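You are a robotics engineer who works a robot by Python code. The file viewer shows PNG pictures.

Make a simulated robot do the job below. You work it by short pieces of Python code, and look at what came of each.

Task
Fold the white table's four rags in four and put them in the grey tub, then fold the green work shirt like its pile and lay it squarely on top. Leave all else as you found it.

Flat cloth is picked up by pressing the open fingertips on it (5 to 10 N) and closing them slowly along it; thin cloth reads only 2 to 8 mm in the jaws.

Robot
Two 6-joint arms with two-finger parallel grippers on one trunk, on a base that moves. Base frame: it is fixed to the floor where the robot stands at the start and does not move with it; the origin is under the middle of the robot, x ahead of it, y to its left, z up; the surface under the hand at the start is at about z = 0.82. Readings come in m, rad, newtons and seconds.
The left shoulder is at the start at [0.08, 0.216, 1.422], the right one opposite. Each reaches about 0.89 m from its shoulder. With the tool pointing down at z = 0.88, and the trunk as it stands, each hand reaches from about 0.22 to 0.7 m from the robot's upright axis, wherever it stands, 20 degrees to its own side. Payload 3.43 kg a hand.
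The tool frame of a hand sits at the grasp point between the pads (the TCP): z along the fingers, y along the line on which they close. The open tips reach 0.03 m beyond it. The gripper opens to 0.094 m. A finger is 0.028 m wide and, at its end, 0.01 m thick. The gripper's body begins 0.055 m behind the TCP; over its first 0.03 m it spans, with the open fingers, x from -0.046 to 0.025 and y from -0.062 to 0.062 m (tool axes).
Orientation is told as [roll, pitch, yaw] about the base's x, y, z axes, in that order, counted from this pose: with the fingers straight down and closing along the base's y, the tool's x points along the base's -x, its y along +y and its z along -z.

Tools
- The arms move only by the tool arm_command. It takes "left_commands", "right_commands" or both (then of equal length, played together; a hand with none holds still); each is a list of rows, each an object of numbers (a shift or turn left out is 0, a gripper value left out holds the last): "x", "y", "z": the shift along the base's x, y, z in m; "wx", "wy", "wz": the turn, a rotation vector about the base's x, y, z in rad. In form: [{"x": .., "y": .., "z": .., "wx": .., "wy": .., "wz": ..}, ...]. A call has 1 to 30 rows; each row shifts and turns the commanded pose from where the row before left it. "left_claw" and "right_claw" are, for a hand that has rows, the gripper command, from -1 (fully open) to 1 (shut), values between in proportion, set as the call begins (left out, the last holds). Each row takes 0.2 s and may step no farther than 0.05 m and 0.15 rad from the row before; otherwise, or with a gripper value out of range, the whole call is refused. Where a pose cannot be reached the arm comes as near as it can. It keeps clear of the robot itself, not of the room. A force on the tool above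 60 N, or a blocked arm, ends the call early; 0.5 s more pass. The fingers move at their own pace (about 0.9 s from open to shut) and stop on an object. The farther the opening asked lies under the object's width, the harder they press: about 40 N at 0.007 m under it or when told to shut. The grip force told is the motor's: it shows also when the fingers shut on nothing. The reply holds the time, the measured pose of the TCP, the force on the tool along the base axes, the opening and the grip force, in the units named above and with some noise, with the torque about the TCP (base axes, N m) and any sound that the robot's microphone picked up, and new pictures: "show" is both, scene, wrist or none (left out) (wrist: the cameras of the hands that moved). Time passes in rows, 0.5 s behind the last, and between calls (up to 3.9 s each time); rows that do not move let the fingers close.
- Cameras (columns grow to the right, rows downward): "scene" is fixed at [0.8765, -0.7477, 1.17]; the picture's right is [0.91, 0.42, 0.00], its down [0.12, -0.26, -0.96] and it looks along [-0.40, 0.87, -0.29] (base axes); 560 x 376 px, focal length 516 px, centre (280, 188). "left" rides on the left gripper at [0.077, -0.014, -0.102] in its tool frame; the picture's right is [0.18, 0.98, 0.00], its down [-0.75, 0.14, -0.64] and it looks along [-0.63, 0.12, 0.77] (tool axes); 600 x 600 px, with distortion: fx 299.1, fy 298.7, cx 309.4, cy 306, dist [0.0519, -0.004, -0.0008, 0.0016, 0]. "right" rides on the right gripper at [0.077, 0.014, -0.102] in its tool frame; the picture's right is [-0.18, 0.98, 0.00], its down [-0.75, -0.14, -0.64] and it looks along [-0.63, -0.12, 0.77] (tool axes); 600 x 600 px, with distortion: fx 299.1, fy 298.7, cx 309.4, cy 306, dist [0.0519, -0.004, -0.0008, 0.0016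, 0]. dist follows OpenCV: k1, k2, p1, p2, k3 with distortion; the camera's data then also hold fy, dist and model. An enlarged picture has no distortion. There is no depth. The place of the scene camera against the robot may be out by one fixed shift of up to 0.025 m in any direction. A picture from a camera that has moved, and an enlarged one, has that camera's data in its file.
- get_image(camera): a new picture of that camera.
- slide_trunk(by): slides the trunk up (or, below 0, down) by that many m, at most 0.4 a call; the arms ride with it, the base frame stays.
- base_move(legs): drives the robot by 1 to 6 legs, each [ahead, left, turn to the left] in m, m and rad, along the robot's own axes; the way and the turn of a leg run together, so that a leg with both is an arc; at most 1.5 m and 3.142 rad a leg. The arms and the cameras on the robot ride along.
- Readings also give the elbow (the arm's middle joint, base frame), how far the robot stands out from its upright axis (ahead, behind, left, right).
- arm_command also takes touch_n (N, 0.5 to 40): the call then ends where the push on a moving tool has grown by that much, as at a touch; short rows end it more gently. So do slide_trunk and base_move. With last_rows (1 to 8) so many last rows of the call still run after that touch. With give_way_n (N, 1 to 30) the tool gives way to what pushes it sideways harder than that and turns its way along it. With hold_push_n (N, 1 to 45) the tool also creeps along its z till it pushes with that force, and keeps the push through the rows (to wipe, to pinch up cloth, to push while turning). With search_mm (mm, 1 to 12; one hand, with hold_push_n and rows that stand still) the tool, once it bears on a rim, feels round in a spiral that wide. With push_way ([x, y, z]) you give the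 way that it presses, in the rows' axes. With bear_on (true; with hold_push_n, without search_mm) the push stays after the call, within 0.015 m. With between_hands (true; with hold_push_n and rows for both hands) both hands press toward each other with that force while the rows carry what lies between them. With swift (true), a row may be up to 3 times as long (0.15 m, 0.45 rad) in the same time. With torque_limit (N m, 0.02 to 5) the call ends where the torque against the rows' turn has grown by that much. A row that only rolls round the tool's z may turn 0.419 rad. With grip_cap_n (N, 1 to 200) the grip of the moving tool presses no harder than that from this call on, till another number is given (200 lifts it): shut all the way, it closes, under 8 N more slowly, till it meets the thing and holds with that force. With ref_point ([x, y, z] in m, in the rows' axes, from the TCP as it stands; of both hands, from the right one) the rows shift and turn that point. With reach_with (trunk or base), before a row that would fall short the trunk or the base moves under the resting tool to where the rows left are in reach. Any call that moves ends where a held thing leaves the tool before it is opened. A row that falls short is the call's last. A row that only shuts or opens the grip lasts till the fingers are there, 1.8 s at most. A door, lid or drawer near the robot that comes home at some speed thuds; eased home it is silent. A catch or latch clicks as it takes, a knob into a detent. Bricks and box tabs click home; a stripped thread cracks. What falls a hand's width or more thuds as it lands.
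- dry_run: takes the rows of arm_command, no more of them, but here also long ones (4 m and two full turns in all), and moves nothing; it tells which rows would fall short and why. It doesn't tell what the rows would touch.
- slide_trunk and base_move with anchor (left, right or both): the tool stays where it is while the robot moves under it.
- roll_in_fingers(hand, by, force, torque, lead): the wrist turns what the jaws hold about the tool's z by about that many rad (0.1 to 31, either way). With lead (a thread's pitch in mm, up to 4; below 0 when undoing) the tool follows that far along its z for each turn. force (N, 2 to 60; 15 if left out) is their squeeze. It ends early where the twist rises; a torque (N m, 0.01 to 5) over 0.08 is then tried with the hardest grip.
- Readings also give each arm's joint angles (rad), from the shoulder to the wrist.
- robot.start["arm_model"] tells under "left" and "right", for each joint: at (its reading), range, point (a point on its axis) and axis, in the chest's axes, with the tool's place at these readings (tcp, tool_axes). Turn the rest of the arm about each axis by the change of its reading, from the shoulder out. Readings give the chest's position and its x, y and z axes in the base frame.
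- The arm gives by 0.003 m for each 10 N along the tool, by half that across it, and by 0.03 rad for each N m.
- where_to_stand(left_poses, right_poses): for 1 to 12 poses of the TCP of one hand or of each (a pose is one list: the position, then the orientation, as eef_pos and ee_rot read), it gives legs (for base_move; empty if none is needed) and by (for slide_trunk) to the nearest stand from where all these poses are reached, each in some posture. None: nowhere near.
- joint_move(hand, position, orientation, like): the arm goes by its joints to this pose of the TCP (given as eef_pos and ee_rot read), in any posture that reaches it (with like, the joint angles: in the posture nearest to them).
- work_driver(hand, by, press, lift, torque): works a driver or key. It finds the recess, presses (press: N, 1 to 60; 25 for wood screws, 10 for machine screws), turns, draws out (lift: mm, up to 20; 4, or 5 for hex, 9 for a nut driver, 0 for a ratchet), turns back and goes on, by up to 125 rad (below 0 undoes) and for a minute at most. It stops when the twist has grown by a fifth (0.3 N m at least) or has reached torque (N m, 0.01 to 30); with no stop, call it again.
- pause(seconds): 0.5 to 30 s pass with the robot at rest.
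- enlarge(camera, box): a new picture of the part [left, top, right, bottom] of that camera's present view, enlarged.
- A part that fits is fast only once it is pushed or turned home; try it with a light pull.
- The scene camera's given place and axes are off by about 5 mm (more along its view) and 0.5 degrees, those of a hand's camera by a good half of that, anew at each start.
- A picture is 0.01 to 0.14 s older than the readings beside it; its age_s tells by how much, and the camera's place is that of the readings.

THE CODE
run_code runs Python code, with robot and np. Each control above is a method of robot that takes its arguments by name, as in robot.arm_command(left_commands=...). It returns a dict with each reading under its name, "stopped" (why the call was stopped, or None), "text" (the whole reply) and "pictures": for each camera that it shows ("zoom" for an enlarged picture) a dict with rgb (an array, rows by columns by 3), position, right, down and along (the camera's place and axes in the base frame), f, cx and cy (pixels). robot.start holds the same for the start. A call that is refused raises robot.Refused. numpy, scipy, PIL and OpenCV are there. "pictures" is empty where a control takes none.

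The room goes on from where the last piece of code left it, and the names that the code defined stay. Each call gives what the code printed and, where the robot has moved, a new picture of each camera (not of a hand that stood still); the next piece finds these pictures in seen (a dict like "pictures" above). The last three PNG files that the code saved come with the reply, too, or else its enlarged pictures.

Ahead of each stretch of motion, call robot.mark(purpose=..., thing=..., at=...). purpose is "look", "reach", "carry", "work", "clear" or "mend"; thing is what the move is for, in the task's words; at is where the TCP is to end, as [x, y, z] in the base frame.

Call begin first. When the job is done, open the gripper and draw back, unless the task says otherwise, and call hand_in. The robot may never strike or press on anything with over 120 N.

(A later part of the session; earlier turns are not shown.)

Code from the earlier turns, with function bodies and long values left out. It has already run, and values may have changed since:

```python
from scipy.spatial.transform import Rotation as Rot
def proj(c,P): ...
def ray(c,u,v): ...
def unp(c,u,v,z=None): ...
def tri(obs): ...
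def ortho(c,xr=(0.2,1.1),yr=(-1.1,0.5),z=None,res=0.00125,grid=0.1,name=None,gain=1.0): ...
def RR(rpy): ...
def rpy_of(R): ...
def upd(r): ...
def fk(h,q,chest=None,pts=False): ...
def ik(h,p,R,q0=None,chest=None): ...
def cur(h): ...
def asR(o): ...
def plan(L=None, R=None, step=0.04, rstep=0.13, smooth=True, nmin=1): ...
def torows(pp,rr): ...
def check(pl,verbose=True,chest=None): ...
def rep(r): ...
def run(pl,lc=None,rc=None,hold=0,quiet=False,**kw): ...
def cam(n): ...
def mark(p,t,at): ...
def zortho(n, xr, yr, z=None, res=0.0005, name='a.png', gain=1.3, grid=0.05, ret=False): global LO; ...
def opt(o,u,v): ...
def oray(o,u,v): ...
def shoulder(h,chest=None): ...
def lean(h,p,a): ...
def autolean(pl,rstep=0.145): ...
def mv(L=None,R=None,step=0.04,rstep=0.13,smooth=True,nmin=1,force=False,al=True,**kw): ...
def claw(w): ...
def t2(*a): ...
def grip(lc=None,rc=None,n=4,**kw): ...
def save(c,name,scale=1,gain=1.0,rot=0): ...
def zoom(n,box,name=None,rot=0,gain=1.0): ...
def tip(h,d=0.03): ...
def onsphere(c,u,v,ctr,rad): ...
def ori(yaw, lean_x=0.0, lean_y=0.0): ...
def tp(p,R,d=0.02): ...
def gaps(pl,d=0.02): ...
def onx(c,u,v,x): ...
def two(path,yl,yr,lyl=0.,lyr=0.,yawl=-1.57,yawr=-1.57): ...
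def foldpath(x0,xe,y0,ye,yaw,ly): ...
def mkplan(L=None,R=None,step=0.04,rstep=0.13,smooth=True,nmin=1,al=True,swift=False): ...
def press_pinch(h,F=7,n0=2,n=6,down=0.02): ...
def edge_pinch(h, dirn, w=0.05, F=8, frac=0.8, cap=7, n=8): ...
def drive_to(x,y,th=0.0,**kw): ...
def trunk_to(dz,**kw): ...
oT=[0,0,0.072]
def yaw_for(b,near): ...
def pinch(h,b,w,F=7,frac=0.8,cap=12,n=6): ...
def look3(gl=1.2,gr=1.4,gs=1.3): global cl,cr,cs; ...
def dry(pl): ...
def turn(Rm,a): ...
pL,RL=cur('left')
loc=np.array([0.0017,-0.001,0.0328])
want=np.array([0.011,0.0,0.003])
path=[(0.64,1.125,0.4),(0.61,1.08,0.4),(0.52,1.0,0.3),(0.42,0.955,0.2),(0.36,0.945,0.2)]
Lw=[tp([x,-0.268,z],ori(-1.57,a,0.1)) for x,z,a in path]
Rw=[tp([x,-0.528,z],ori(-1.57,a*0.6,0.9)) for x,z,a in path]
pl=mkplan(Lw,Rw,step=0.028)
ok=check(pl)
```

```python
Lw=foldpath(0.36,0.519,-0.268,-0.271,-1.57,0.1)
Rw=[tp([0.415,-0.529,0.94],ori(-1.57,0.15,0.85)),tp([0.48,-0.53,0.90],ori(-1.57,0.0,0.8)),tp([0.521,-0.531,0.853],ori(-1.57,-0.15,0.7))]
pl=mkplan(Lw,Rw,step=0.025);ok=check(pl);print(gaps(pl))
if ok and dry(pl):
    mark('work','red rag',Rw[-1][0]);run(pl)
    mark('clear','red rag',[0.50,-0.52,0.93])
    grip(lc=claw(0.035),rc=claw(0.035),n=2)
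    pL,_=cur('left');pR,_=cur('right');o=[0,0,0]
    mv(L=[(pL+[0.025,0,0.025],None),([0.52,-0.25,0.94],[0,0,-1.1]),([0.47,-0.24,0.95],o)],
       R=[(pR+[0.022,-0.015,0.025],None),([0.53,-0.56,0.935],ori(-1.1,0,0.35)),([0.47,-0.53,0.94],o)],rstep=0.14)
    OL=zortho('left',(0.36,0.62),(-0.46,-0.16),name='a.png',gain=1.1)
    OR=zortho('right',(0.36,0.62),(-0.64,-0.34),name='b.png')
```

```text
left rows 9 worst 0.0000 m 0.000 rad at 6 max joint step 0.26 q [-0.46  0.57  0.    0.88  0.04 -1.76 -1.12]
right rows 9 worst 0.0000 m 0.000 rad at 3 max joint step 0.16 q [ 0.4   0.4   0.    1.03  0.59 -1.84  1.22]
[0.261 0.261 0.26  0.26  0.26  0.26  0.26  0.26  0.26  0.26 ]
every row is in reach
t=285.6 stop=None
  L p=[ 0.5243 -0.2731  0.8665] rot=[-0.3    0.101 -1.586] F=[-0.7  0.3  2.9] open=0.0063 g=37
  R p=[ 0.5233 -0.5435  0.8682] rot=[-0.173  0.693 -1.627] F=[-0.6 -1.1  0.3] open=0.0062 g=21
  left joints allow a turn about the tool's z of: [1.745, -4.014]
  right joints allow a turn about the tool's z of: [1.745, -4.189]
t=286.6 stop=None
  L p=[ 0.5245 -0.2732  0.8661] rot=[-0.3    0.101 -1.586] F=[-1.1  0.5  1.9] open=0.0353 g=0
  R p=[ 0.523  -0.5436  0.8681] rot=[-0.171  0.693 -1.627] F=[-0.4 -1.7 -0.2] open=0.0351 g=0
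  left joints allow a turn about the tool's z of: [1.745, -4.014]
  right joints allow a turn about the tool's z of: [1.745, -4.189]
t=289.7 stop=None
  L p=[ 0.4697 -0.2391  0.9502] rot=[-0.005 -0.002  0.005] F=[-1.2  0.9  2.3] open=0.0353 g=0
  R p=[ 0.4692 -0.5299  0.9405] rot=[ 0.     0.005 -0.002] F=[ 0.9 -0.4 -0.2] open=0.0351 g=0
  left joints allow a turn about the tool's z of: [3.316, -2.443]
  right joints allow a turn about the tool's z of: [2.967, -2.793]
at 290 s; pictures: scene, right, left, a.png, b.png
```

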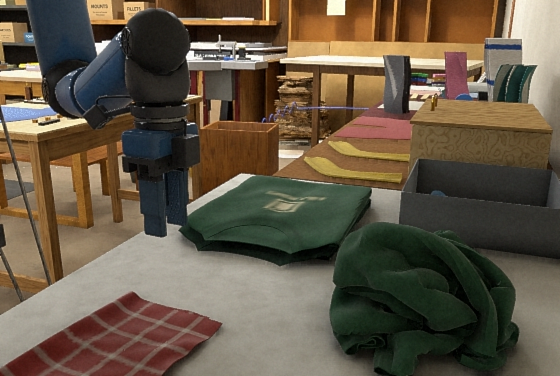

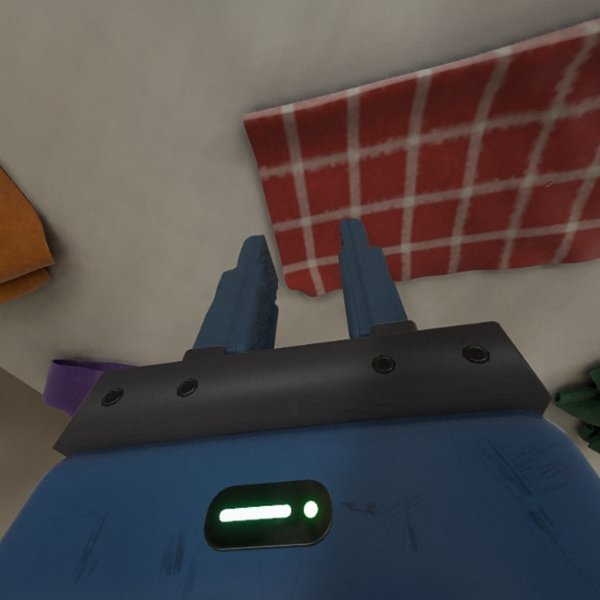

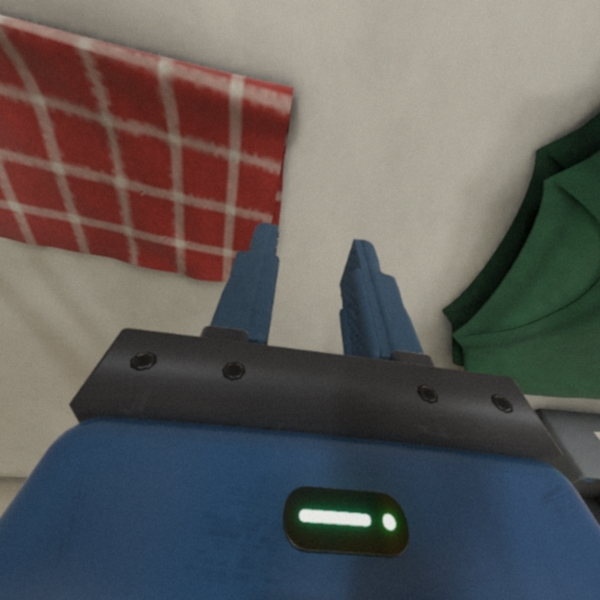

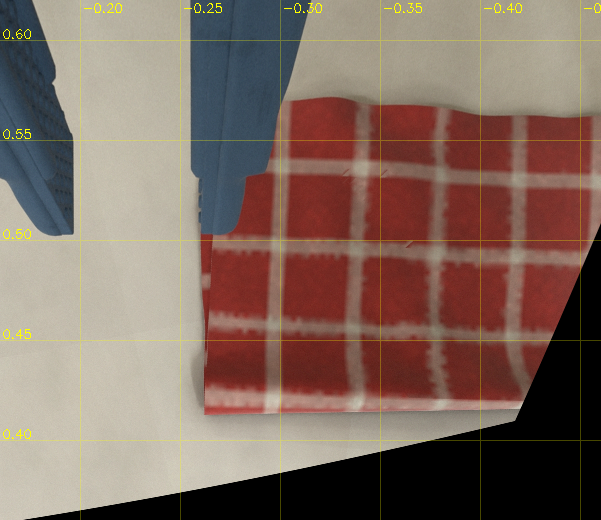

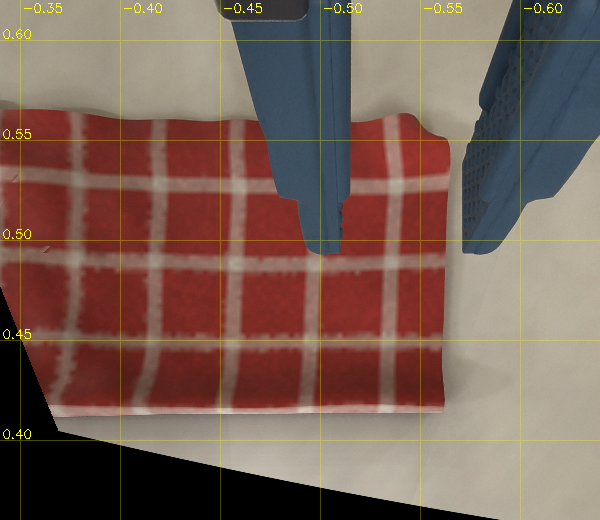

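```python
o=[0,0,0]
mark('reach','red rag',[0.485,-0.2805,0.853])
mv(R=[([0.48,-0.35,0.93],o),([0.485,-0.2805,0.89],o),([0.485,-0.2805,0.853],o)],L=[([0.45,-0.13,0.96],o),([0.44,-0.10,0.965],o),([0.44,-0.09,0.965],o)],rc=claw(0.055),step=0.035)
zoom('right',[170,100,470,400],'a.png',gain=1.4)
def pinch(h,b,w,F=8,frac=0.8,cap=12,n=7,final=25):
    b=np.array(b,float)/np.linalg.norm(b);k=h+'_commands';d=b*(w-0.008)/2*frac;m=n-2
    rows=[{'x':0.}]+[dict(x=d[0]/m,y=d[1]/m)]*m+[{'x':0.}]
    r=upd(robot.arm_command(**{k:rows,h+'_claw':1},hold_push_n=F,grip_cap_n=cap))
    print('  slow close',r[h+'_opening'],np.round(r[h+'_ft_force'],1),np.round(r[h+'_eef_pos'],4),r['stopped'])
    r=upd(robot.arm_command(**{k:[{'x':0.}]*3,h+'_claw':1},grip_cap_n=final));rep(r);return r
r=pinch('right',(0,-1),0.055)
zoom('right',[170,100,470,400],'b.png',gain=1.4)
if r['right_opening']>0.003:
    mark('work','red rag',[0.485,-0.523,0.874])
    mv(R=[([0.485,-0.315,0.90],o)],step=0.025)
    zoom('scene',[30,230,248,376],'c.png',gain=1.4)
```

```text
t=292.0 stop=None
  L p=[ 0.4406 -0.0909  0.9646] rot=[-0.009 -0.077 -0.005] F=[-2.1 -0.4  1.4] open=0.0353 g=0
  R p=[ 0.4862 -0.2811  0.8528] rot=[-0.004 -0.002 -0.003] F=[-1.1 -1.1  1.1] open=0.0552 g=0
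  left joints allow a turn about the tool's z of: [2.967, -2.793]
  right joints allow a turn about the tool's z of: [2.443, -3.491]
  slow close 0.0066 [-1.1  2.   7.8] [ 0.4862 -0.2983  0.8522] None
t=298.2 stop=None
  L p=[ 0.4399 -0.0906  0.9649] rot=[-0.009 -0.077 -0.005] F=[-2.5 -0.3  1.3] open=0.0353 g=0
  R p=[ 0.4863 -0.2985  0.8522] rot=[ 0.002 -0.007  0.002] F=[-0.5  1.2  7.8] open=0.0043 g=24
  right joints allow a turn about the tool's z of: [2.443, -3.316]
t=299.3 stop=None
  L p=[ 0.4404 -0.0908  0.9648] rot=[-0.007 -0.077 -0.005] F=[-3.   0.8  0.3] open=0.0353 g=0
  R p=[ 0.4844 -0.3167  0.8962] rot=[-0.002  0.002 -0.005] F=[-0.7  0.1 -0.8] open=0.0043 g=24
  right joints allow a turn about the tool's z of: [2.443, -3.316]
at 299 s; pictures: scene, right, left, a.png, b.png, c.png
```

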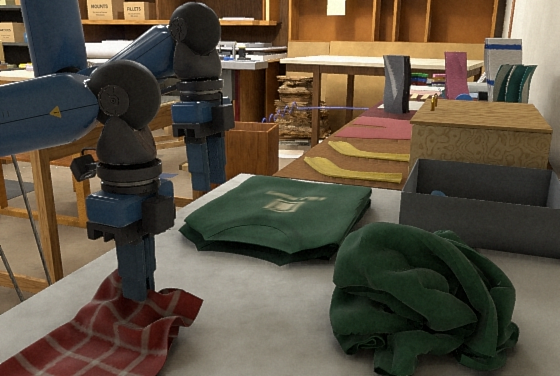

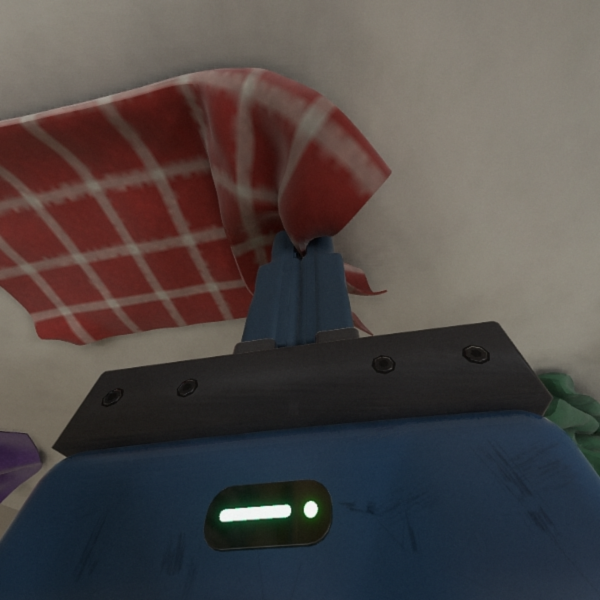

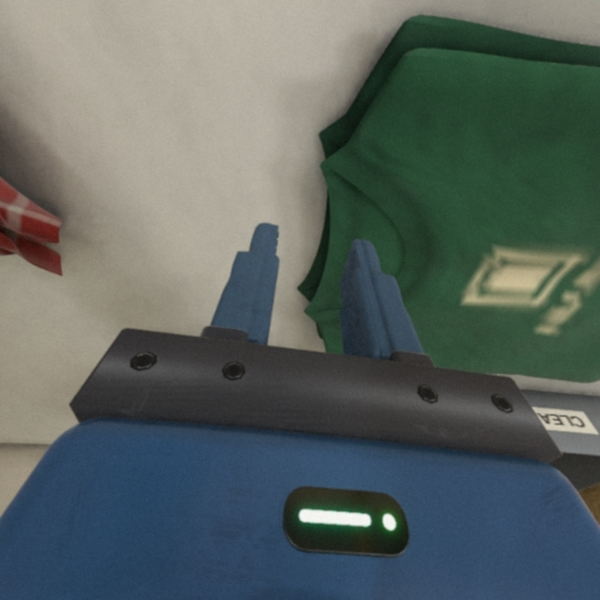

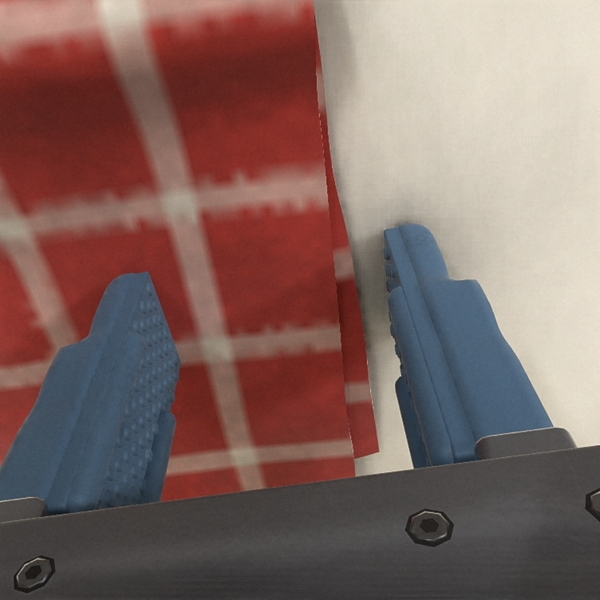

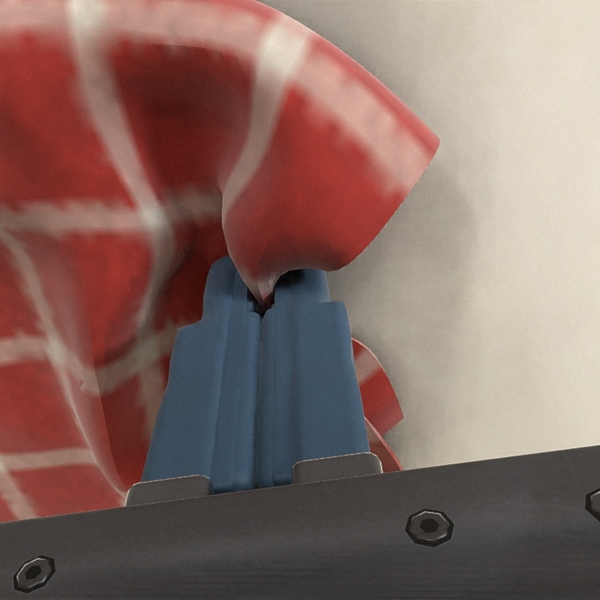

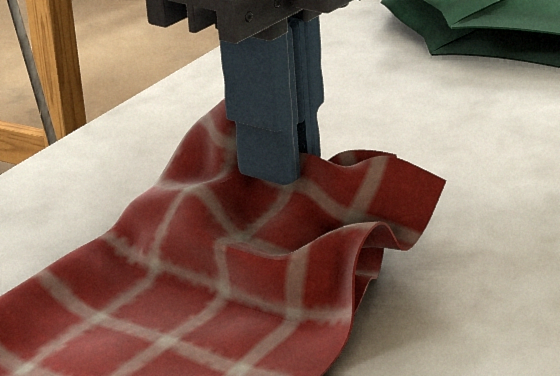

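```python
mv(R=[tp([0.485,-0.35,0.91],ori(0,0,0.05),0.03),tp([0.485,-0.41,0.925],ori(0,0,0.2),0.03),tp([0.485,-0.48,0.895],ori(0,0,0.4),0.03),tp([0.485,-0.519,0.845],ori(0,0,0.55),0.03)],step=0.025)
zoom('right',[100,50,500,450],'a.png',gain=1.4)
grip(rc=claw(0.035),n=3)
zoom('right',[100,50,500,450],'b.png',gain=1.4)
```

```text
t=302.1 stop=None
  L p=[ 0.4405 -0.0912  0.9647] rot=[-0.007 -0.077 -0.005] F=[-3.2  0.7  0.2] open=0.0353 g=0
  R p=[ 0.4856 -0.5351  0.8706] rot=[0.55  0.002 0.005] F=[-0.9 -0.9  0.5] open=0.0042 g=24
  right joints allow a turn about the tool's z of: [3.316, -2.618]
t=307.6 stop=None
  L p=[ 0.4404 -0.0909  0.9647] rot=[-0.007 -0.077 -0.005] F=[-3.1  0.7  0.3] open=0.0353 g=0
  R p=[ 0.4854 -0.5342  0.8705] rot=[0.55  0.002 0.005] F=[-0.9 -1.   0.6] open=0.0351 g=0
  right joints allow a turn about the tool's z of: [3.316, -2.618]
at 308 s; pictures: scene, right, a.png, b.png
```

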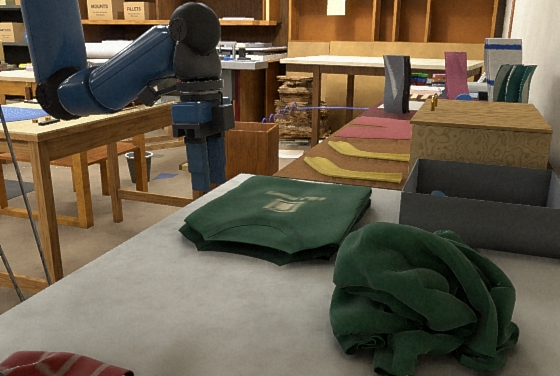

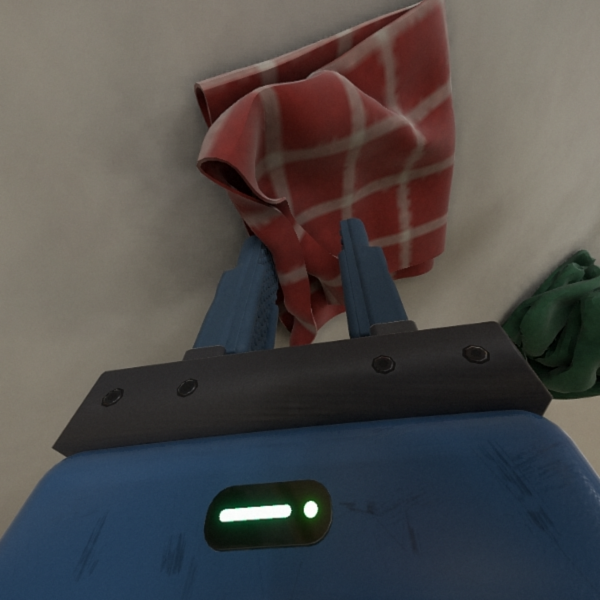

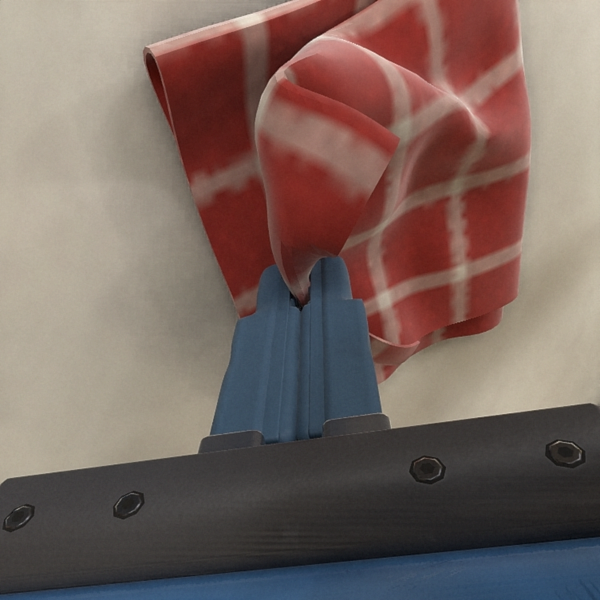

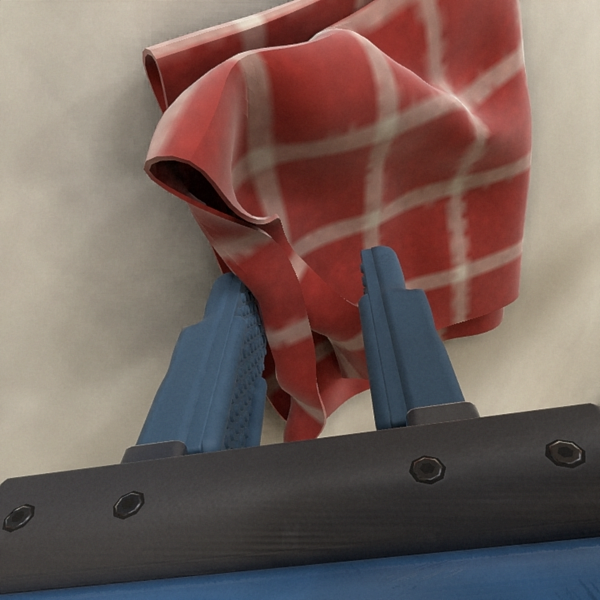

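```python
mark('work','red rag',[0.48,-0.59,0.868])
mv(R=[([0.483,-0.553,0.869],[0.25,0,0]),([0.48,-0.595,0.867],[0.05,0,0]),([0.475,-0.60,0.90],o),([0.465,-0.56,0.955],o)],step=0.02)
OR=zortho('right',(0.36,0.62),(-0.64,-0.34),name='b.png')
```

```text
t=310.1 stop=None
  L p=[ 0.4403 -0.0906  0.9647] rot=[-0.009 -0.077 -0.005] F=[-3.2  0.7  0.3] open=0.0353 g=0
  R p=[ 0.4644 -0.5601  0.9549] rot=[ 0.004 -0.003 -0.002] F=[-0.8 -1.2  0.3] open=0.0351 g=0
  right joints allow a turn about the tool's z of: [3.142, -2.793]
at 310 s; pictures: scene, right, b.png
```

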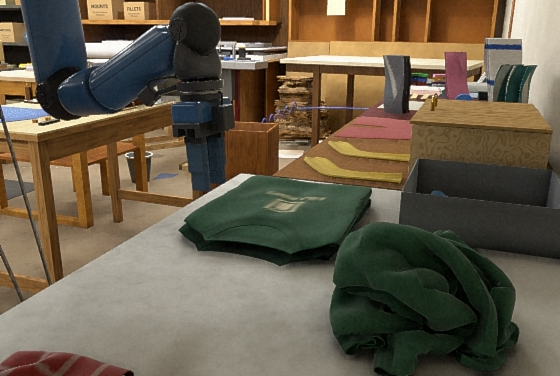

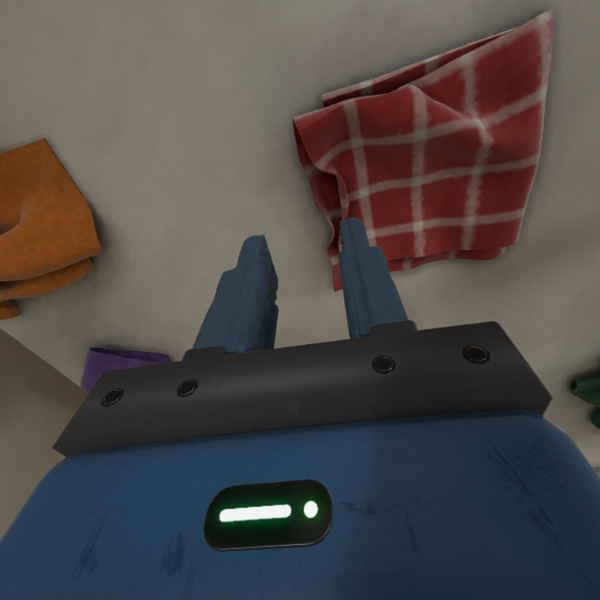

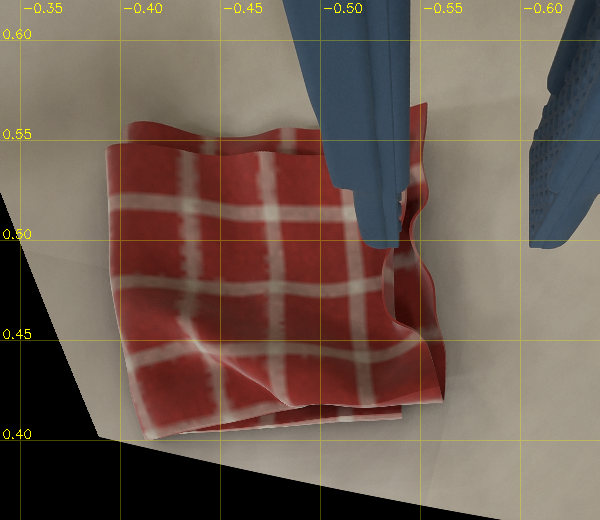

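```python
o2=[0,0,0.05]
mark('reach','red rag',[0.478,-0.422,0.853])
mv(L=[([0.47,-0.30,0.95],o2),([0.478,-0.422,0.90],o2),([0.478,-0.422,0.854],o2)],
   R=[([0.52,-0.66,0.98],o),([0.55,-0.70,0.99],o),([0.56,-0.70,0.995],o)],lc=claw(0.054),step=0.035)
zoom('left',[170,100,470,400],'a.png',gain=1.2)
r=pinch('left',(0.05,-1),0.054,n=8)
if r['left_opening']>0.005:
    mark('carry','red rag',[0.80,0.31,0.89])
    mv(L=[([0.48,-0.46,0.92],o2),([0.50,-0.44,1.0],o2)],step=0.03)
zoom('left',[100,50,500,450],'b.png',gain=1.2)
```

```text
t=313.0 stop=None
  L p=[ 0.4784 -0.4225  0.8539] rot=[0.002 0.002 0.051] F=[-0.4  0.9  3.4] open=0.0543 g=0
  R p=[ 0.5605 -0.7004  0.9946] rot=[-0.005  0.004  0.   ] F=[-0.8 -0.5  0.3] open=0.0351 g=0
  left joints allow a turn about the tool's z of: [3.84, -2.094]
  right joints allow a turn about the tool's z of: [3.316, -2.443]
  slow close 0.0134 [-2.2  2.7  9.5] [ 0.4797 -0.4409  0.8533] None
t=318.8 stop=None
  L p=[ 0.4798 -0.4408  0.8533] rot=[-0.002 -0.002  0.047] F=[-3.3  0.9  8.5] open=0.0125 g=22
  R p=[ 0.5595 -0.7003  0.9952] rot=[-0.005  0.002  0.   ] F=[-0.6 -0.5  0.6] open=0.0351 g=0
  left joints allow a turn about the tool's z of: [3.84, -2.094]
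t=320.6 stop=None
  L p=[ 0.4999 -0.4392  0.9971] rot=[0.007 0.002 0.058] F=[ 0.3 -0.2 -0.5] open=0.0119 g=23
  R p=[ 0.5603 -0.6998  0.9952] rot=[-0.005  0.003  0.   ] F=[-0.4 -0.3  0.3] open=0.0351 g=0
  left joints allow a turn about the tool's z of: [3.84, -2.094]
at 321 s; pictures: scene, right, left, a.png, b.png
```

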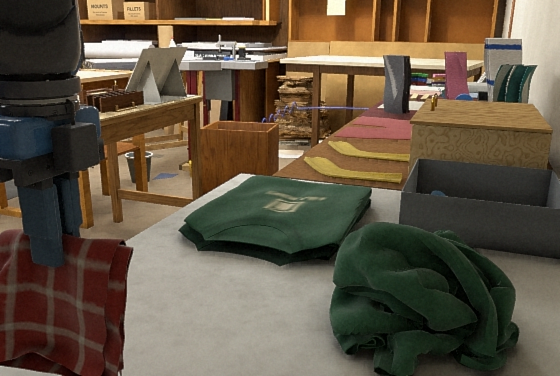

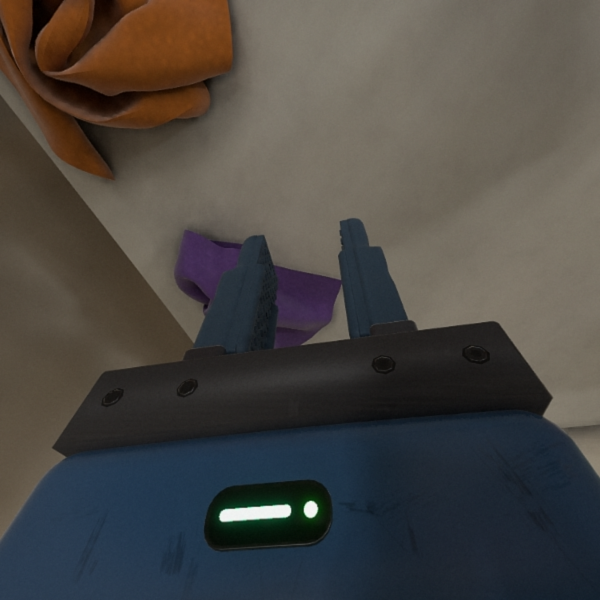

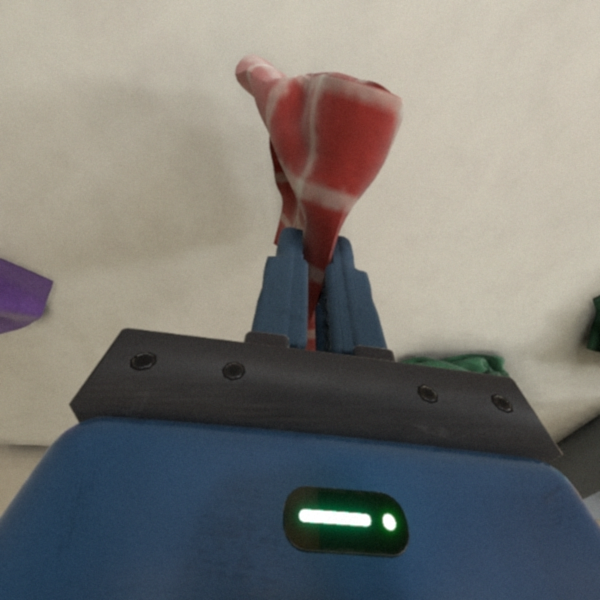

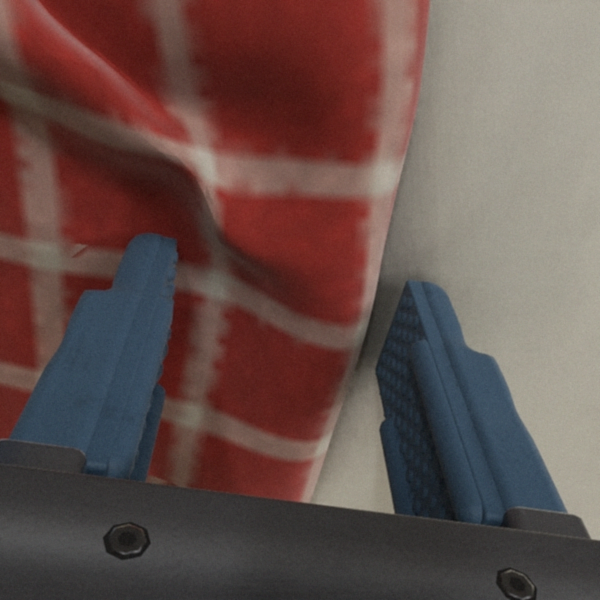

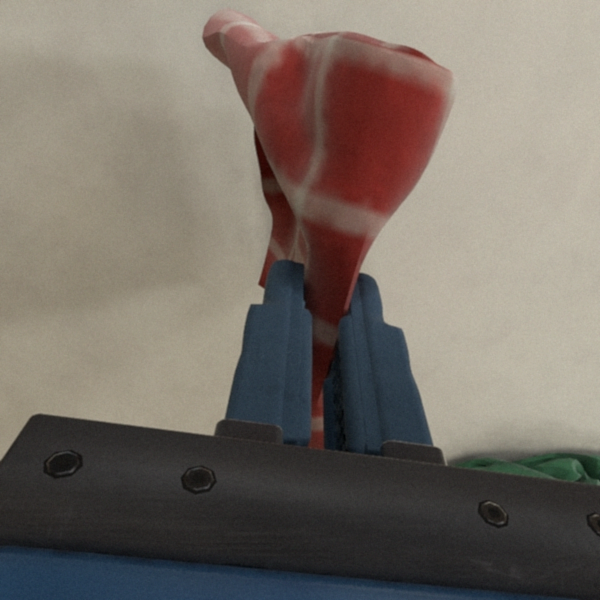

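```python
mv(L=[([0.56,-0.32,1.06],o2),([0.66,-0.18,1.08],oT),([0.745,-0.085,1.085],oT)])
drive_to(0.08,-0.01)
trunk_to(-0.075)
zoom('scene',[330,60,560,290],'b.png',gain=1.3)
mv(L=[([0.808,0.18,1.0],oT),([0.806,0.205,0.975],oT),([0.802,0.26,0.928],oT),([0.799,0.31,0.888],oT)],step=0.022)
zoom('left',[0,0,500,420],'a.png',gain=1.3)
```

```text
t=325.4 stop=None
  L p=[ 0.7446 -0.0856  1.0847] rot=[-0.002  0.     0.065] F=[-0.4  0.5 -1.2] open=0.0119 g=23
  R p=[ 0.5601 -0.7002  0.995 ] rot=[-0.005  0.003  0.   ] F=[ 0.7 -0.3  0.5] open=0.0351 g=0
  left joints allow a turn about the tool's z of: [2.967, -2.793]
t=327.9 stop=None
  L p=[0.8046 0.1764 1.0839] rot=[-0.003  0.002  0.063] F=[-2.4  0.3  0.5] open=0.0119 g=23
  R p=[ 0.6186 -0.4376  0.9953] rot=[-0.007  0.003 -0.004] F=[-0.4 -1.2  0.5] open=0.0351 g=0
  base [0.081, -0.0107, 0.004] [0.0826, -0.0092, 1.422]
t=329.5 stop=None
  L p=[0.8048 0.1745 1.0101] rot=[-0.002  0.002  0.063] F=[-1.   1.5 -0.2] open=0.0119 g=23
  R p=[ 0.6188 -0.4393  0.9202] rot=[-0.007  0.002 -0.004] F=[-1.1 -1.2  0.9] open=0.0351 g=0
t=332.0 stop=None
  L p=[0.7983 0.3109 0.8869] rot=[ 0.003 -0.079  0.07 ] F=[-1.1 -0.6  1. ] open=0.0119 g=23
  R p=[ 0.6181 -0.4385  0.9203] rot=[-0.007  0.003 -0.004] F=[-0.5 -1.5  1.2] open=0.0351 g=0
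  left joints allow a turn about the tool's z of: [2.793, -2.967]
at 332 s; pictures: scene, right, left, b.png, a.png
```

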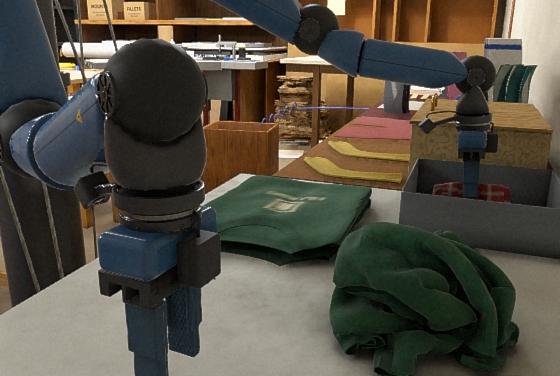

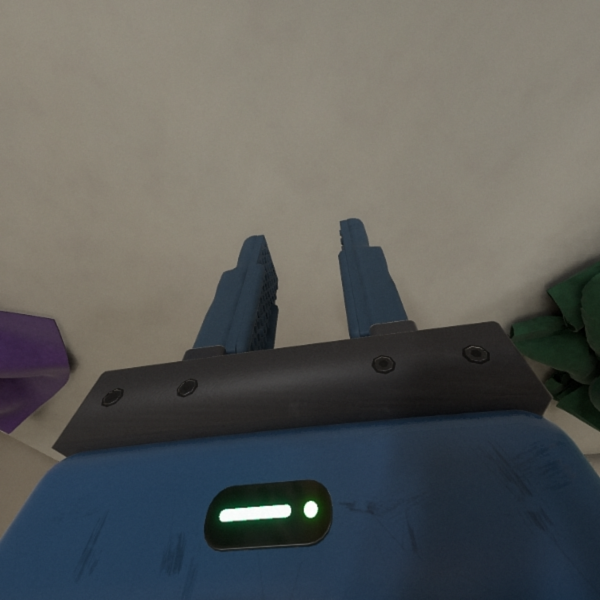

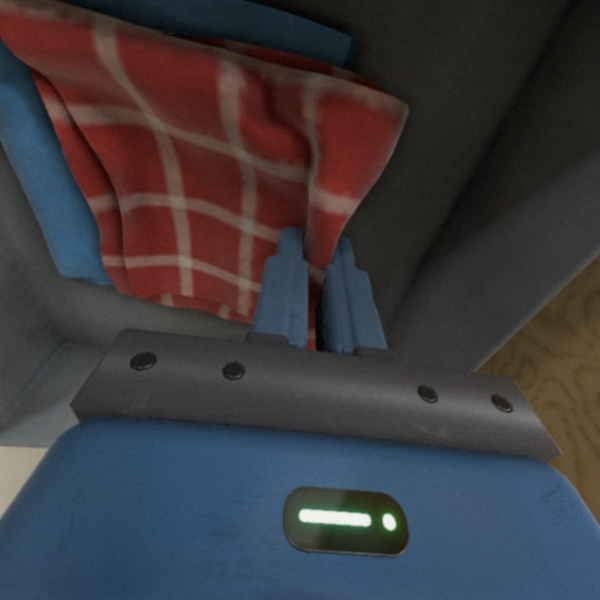

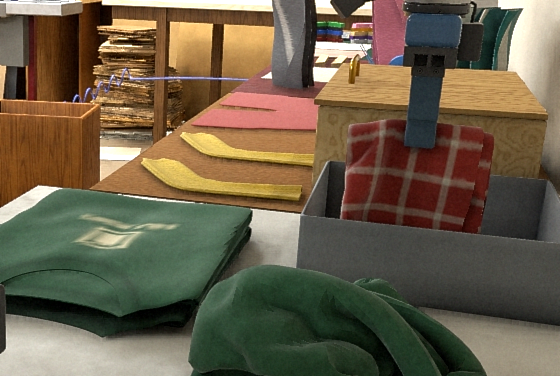

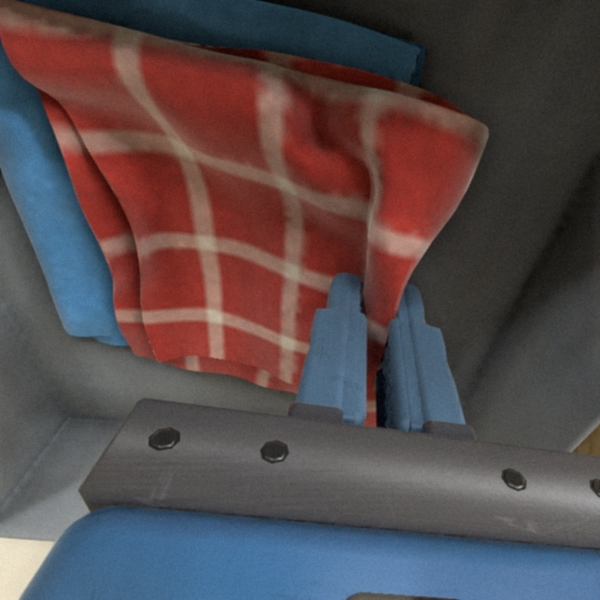

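```python
mark('clear','red rag',[0.75,0.25,1.0])
grip(lc=claw(0.045),n=2)
mv(L=[([0.798,0.32,0.92],oT),([0.78,0.30,0.97],oT),([0.75,0.25,1.005],oT)],step=0.03)
OT=zortho('left',(0.65,1.0),(0.06,0.46),name='a.png',gain=1.4,z=0.845)
```

```text
t=333.2 stop=None
  L p=[0.7983 0.3104 0.8871] rot=[ 0.003 -0.079  0.07 ] F=[-2.2 -0.3 -0.1] open=0.0449 g=0
  R p=[ 0.6182 -0.4388  0.92  ] rot=[-0.005  0.003 -0.003] F=[-0.6 -1.5  1.1] open=0.0351 g=0
  left joints allow a turn about the tool's z of: [2.793, -2.967]
t=335.1 stop=None
  L p=[0.7495 0.2502 1.0052] rot=[ 0.002 -0.007  0.07 ] F=[-1.   1.5  0.6] open=0.0449 g=0
  R p=[ 0.6184 -0.4387  0.92  ] rot=[-0.005  0.003 -0.003] F=[-0.7 -1.5  1. ] open=0.0351 g=0
  left joints allow a turn about the tool's z of: [2.967, -2.967]
at 335 s; pictures: scene, left, a.png
```

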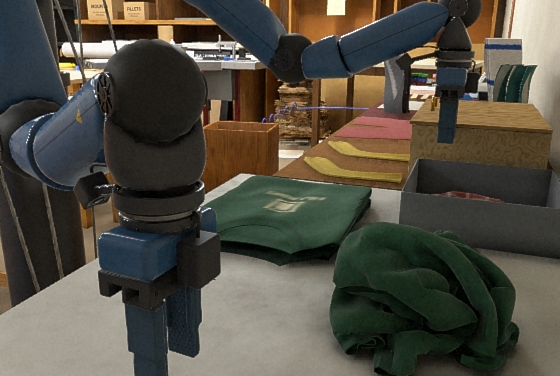

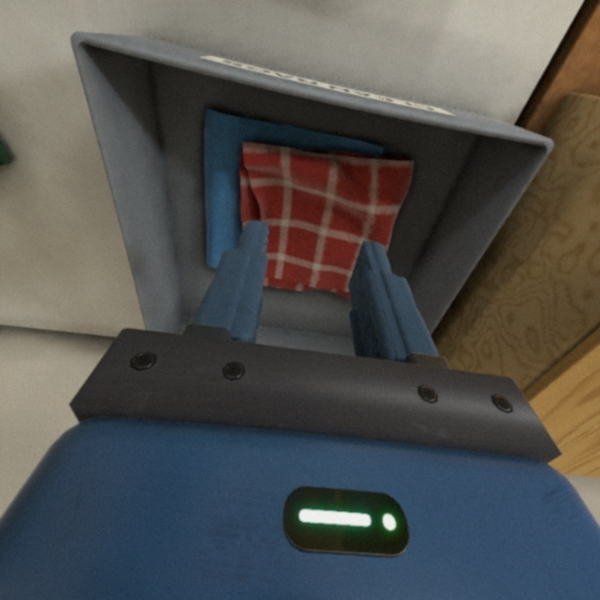

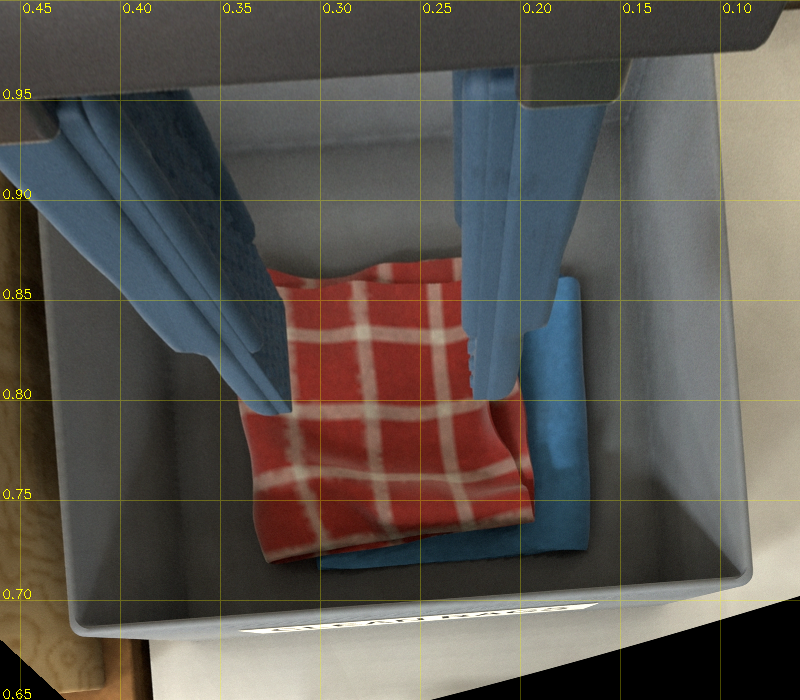

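```python
mark('reach','purple rag',[0.685,-0.70,0.853])
trunk_to(-0.01)
drive_to(0.075,-0.285)
mv(L=[([0.60,-0.10,1.05],[0,-0.4,-0.3]),([0.50,-0.20,1.0],[0,-1.0,-0.75])],R=[([0.65,-0.70,0.96],[0,0,0.1]),([0.67,-0.70,0.93],[0,0,0.2])],rc=claw(0.06))
OR=zortho('right',(0.56,0.84),(-0.90,-0.62),name='a.png',gain=1.5,res=0.0004)
```

```text
t=336.5 stop=None
  L p=[0.75   0.2495 1.0698] rot=[ 0.002 -0.005  0.07 ] F=[-0.5  0.4  2.8] open=0.0449 g=0
  R p=[ 0.6179 -0.4394  0.9849] rot=[-0.005  0.003 -0.003] F=[-0.7 -0.8  1.4] open=0.0351 g=0
t=339.2 stop=None
  L p=[ 0.7445 -0.0276  1.0708] rot=[ 0.005 -0.002  0.063] F=[-2.5  0.4  0.5] open=0.0449 g=0
  R p=[ 0.6065 -0.7153  0.9849] rot=[-0.005  0.004 -0.012] F=[-0.6 -0.2  0.7] open=0.0351 g=0
  base [0.0738, -0.2835, -0.009] [0.0741, -0.283, 1.4126]
t=342.0 stop=None
  L p=[ 0.4998 -0.1996  0.9993] rot=[ 0.    -1.    -0.749] F=[-2.   1.5 -0.6] open=0.0449 g=0
  R p=[ 0.6701 -0.699   0.9302] rot=[0.002 0.    0.201] F=[-0.6 -0.3  1.3] open=0.0602 g=0
  left joints allow a turn about the tool's z of: [2.094, -3.665]
  right joints allow a turn about the tool's z of: [3.491, -2.443]
at 342 s; pictures: scene, right, left, a.png
```

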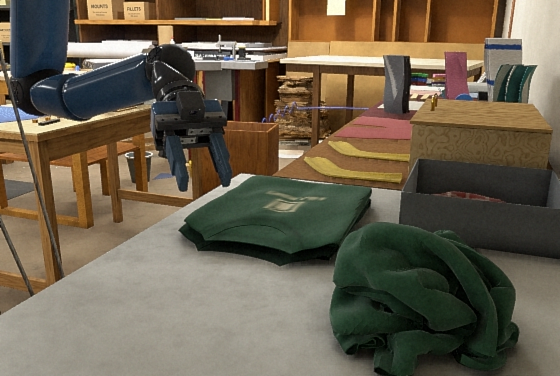

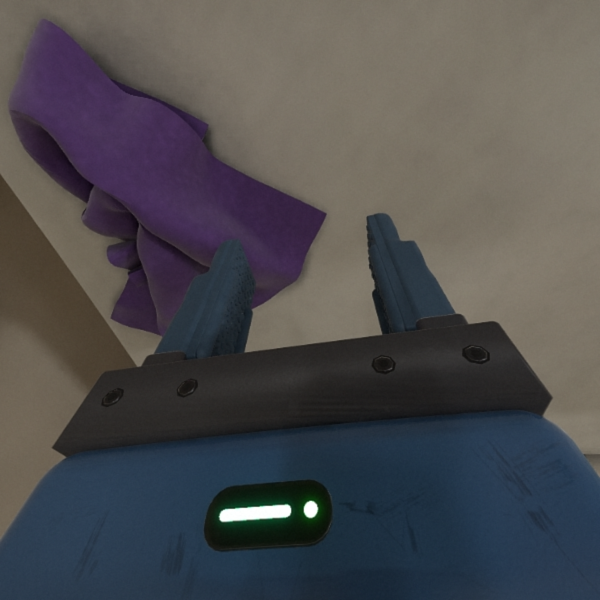

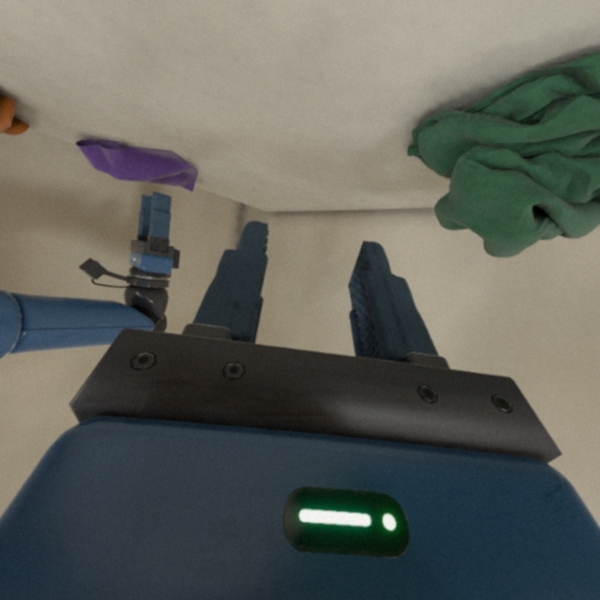

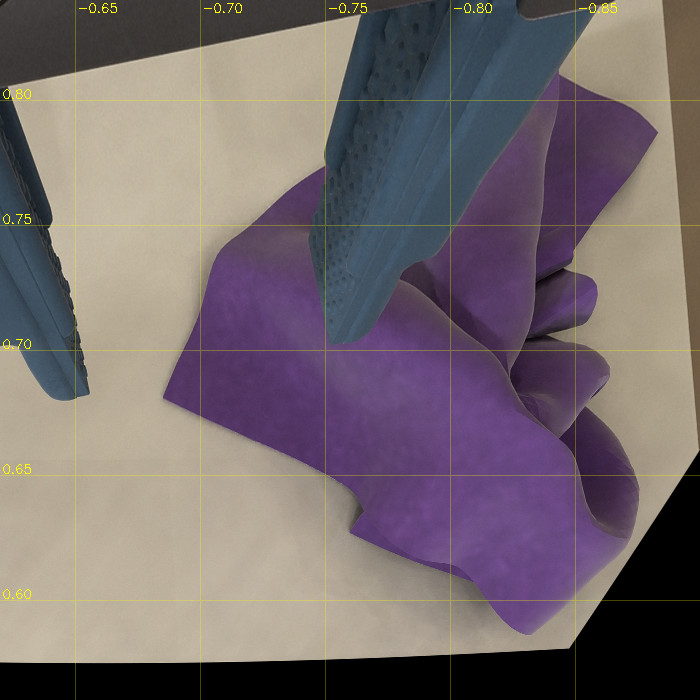

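```python
def edge_ori(b,near,tilt=0.05):
    b=np.array([b[0],b[1],0.]);b/=np.linalg.norm(b)
    return Rot.from_rotvec(np.cross([0,0,-1],b)*tilt).as_matrix()@RR([0,0,yaw_for(b,near)])
b=np.array([0.375,-0.927]);Rg=edge_ori(b,0.3,0.05);c0=np.array([0.681,-0.685])+b*0.019
mv(R=[tp([*c0,0.86],Rg,0.03),tp([*c0,0.824],Rg,0.03)],rc=claw(0.044),step=0.025)
zoom('right',[190,130,430,370],'a.png',gain=1.8)
r=pinch('right',b,0.044,frac=0.6,n=7)
zoom('right',[190,130,430,370],'b.png',gain=1.8)
```

```text
t=343.2 stop=None
  L p=[ 0.5001 -0.1993  0.9995] rot=[-0.002 -0.998 -0.747] F=[-1.7  1.3  0.1] open=0.0449 g=0
  R p=[ 0.6877 -0.7016  0.8539] rot=[-0.051  0.     0.384] F=[-0.5  0.1  0.8] open=0.0442 g=0
  right joints allow a turn about the tool's z of: [3.665, -2.269]
  slow close 0.0 [-1.5  1.4  7.5] [ 0.6921 -0.7109  0.8521] None
t=347.9 stop=None
  L p=[ 0.4994 -0.1987  0.9997] rot=[-0.002 -1.    -0.747] F=[-1.8  2.  -0.5] open=0.0449 g=0
  R p=[ 0.6921 -0.711   0.8521] rot=[-0.049 -0.002  0.386] F=[-1.2  1.3  7.4] open=0.0000 g=4
  right joints allow a turn about the tool's z of: [3.665, -2.269]
at 348 s; pictures: scene, right, a.png, b.png
```

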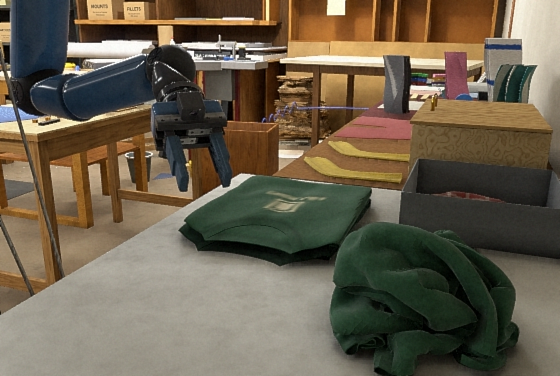

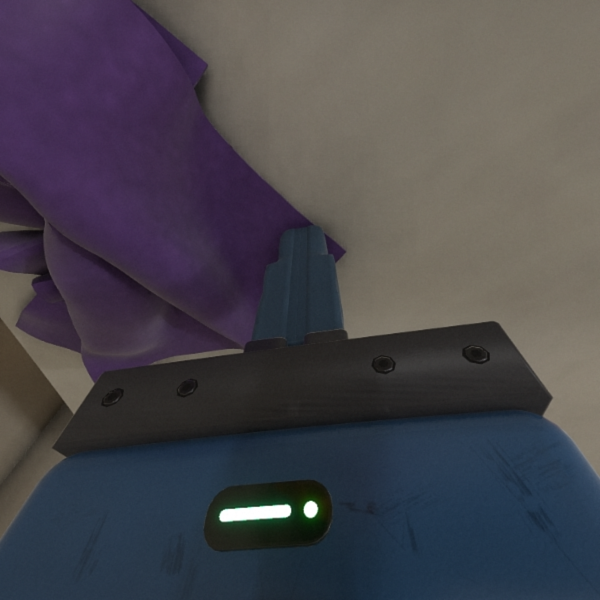

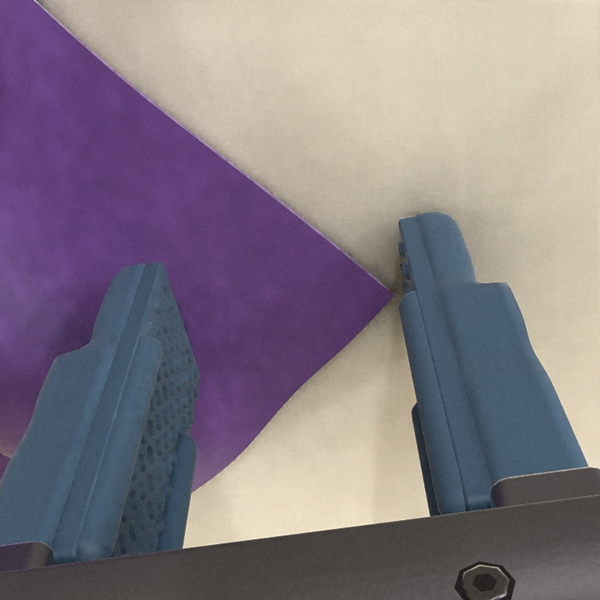

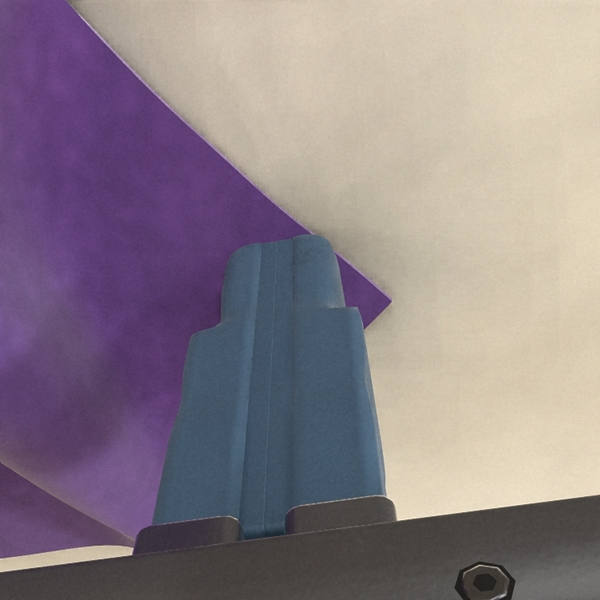

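```python
cr=cam('right');A=unp(cr,346,252,0.822);print(A)
Rg=edge_ori(b,0.3,0.0);c0=A[:2]+b*(0.014+0.022)
mark('mend','purple rag',[*c0,0.853])
mv(R=[([*cur('right')[0][:2],0.866],Rg)],step=0.02)
mv(R=[([*c0,0.868],Rg)],rc=claw(0.044),hold=1,step=0.01)
mv(R=[([*c0,0.8525],Rg)],step=0.015)
zoom('right',[190,130,430,370],'a.png',gain=1.8)
r=pinch('right',b,0.044,frac=-0.7,n=7)
zoom('right',[190,130,430,370],'b.png',gain=1.8)
```

```text
[ 0.68547302 -0.69406889  0.822     ]
t=348.5 stop=None
  L p=[ 0.5003 -0.1998  0.9994] rot=[-0.002 -0.998 -0.747] F=[-1.6  2.6 -1.1] open=0.0449 g=0
  R p=[ 0.6905 -0.7122  0.8616] rot=[-0.005  0.     0.386] F=[-0.8 -0.6  0.4] open=0.0000 g=5
  right joints allow a turn about the tool's z of: [3.665, -2.094]
t=349.5 stop=None
  L p=[ 0.4998 -0.199   0.9995] rot=[-0.002 -0.998 -0.747] F=[-1.3  3.6 -1.3] open=0.0449 g=0
  R p=[ 0.6993 -0.7271  0.8693] rot=[0.004 0.002 0.379] F=[-1.6  1.2  1. ] open=0.0435 g=0
  right joints allow a turn about the tool's z of: [3.665, -2.094]
t=350.2 stop=None
  L p=[ 0.5    -0.1991  0.9996] rot=[-0.002 -1.    -0.747] F=[-1.5  3.3 -2.8] open=0.0449 g=0
  R p=[ 0.6993 -0.727   0.8531] rot=[-0.031 -0.031  0.387] F=[-1.1 -0.8  3.6] open=0.0435 g=0
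  right joints allow a turn about the tool's z of: [3.665, -2.094]
  slow close 0.0025 [-0.2 -2.9  7.9] [ 0.6957 -0.7172  0.8524] None
t=355.3 stop=None
  L p=[ 0.4993 -0.1989  0.9997] rot=[-0.002 -1.    -0.747] F=[-2.   2.8 -2.4] open=0.0449 g=0
  R p=[ 0.6957 -0.7172  0.8524] rot=[-0.033 -0.035  0.388] F=[-0.1 -2.4  8.2] open=0.0022 g=24
  right joints allow a turn about the tool's z of: [3.665, -2.094]
at 355 s; pictures: scene, right, a.png, b.png
```

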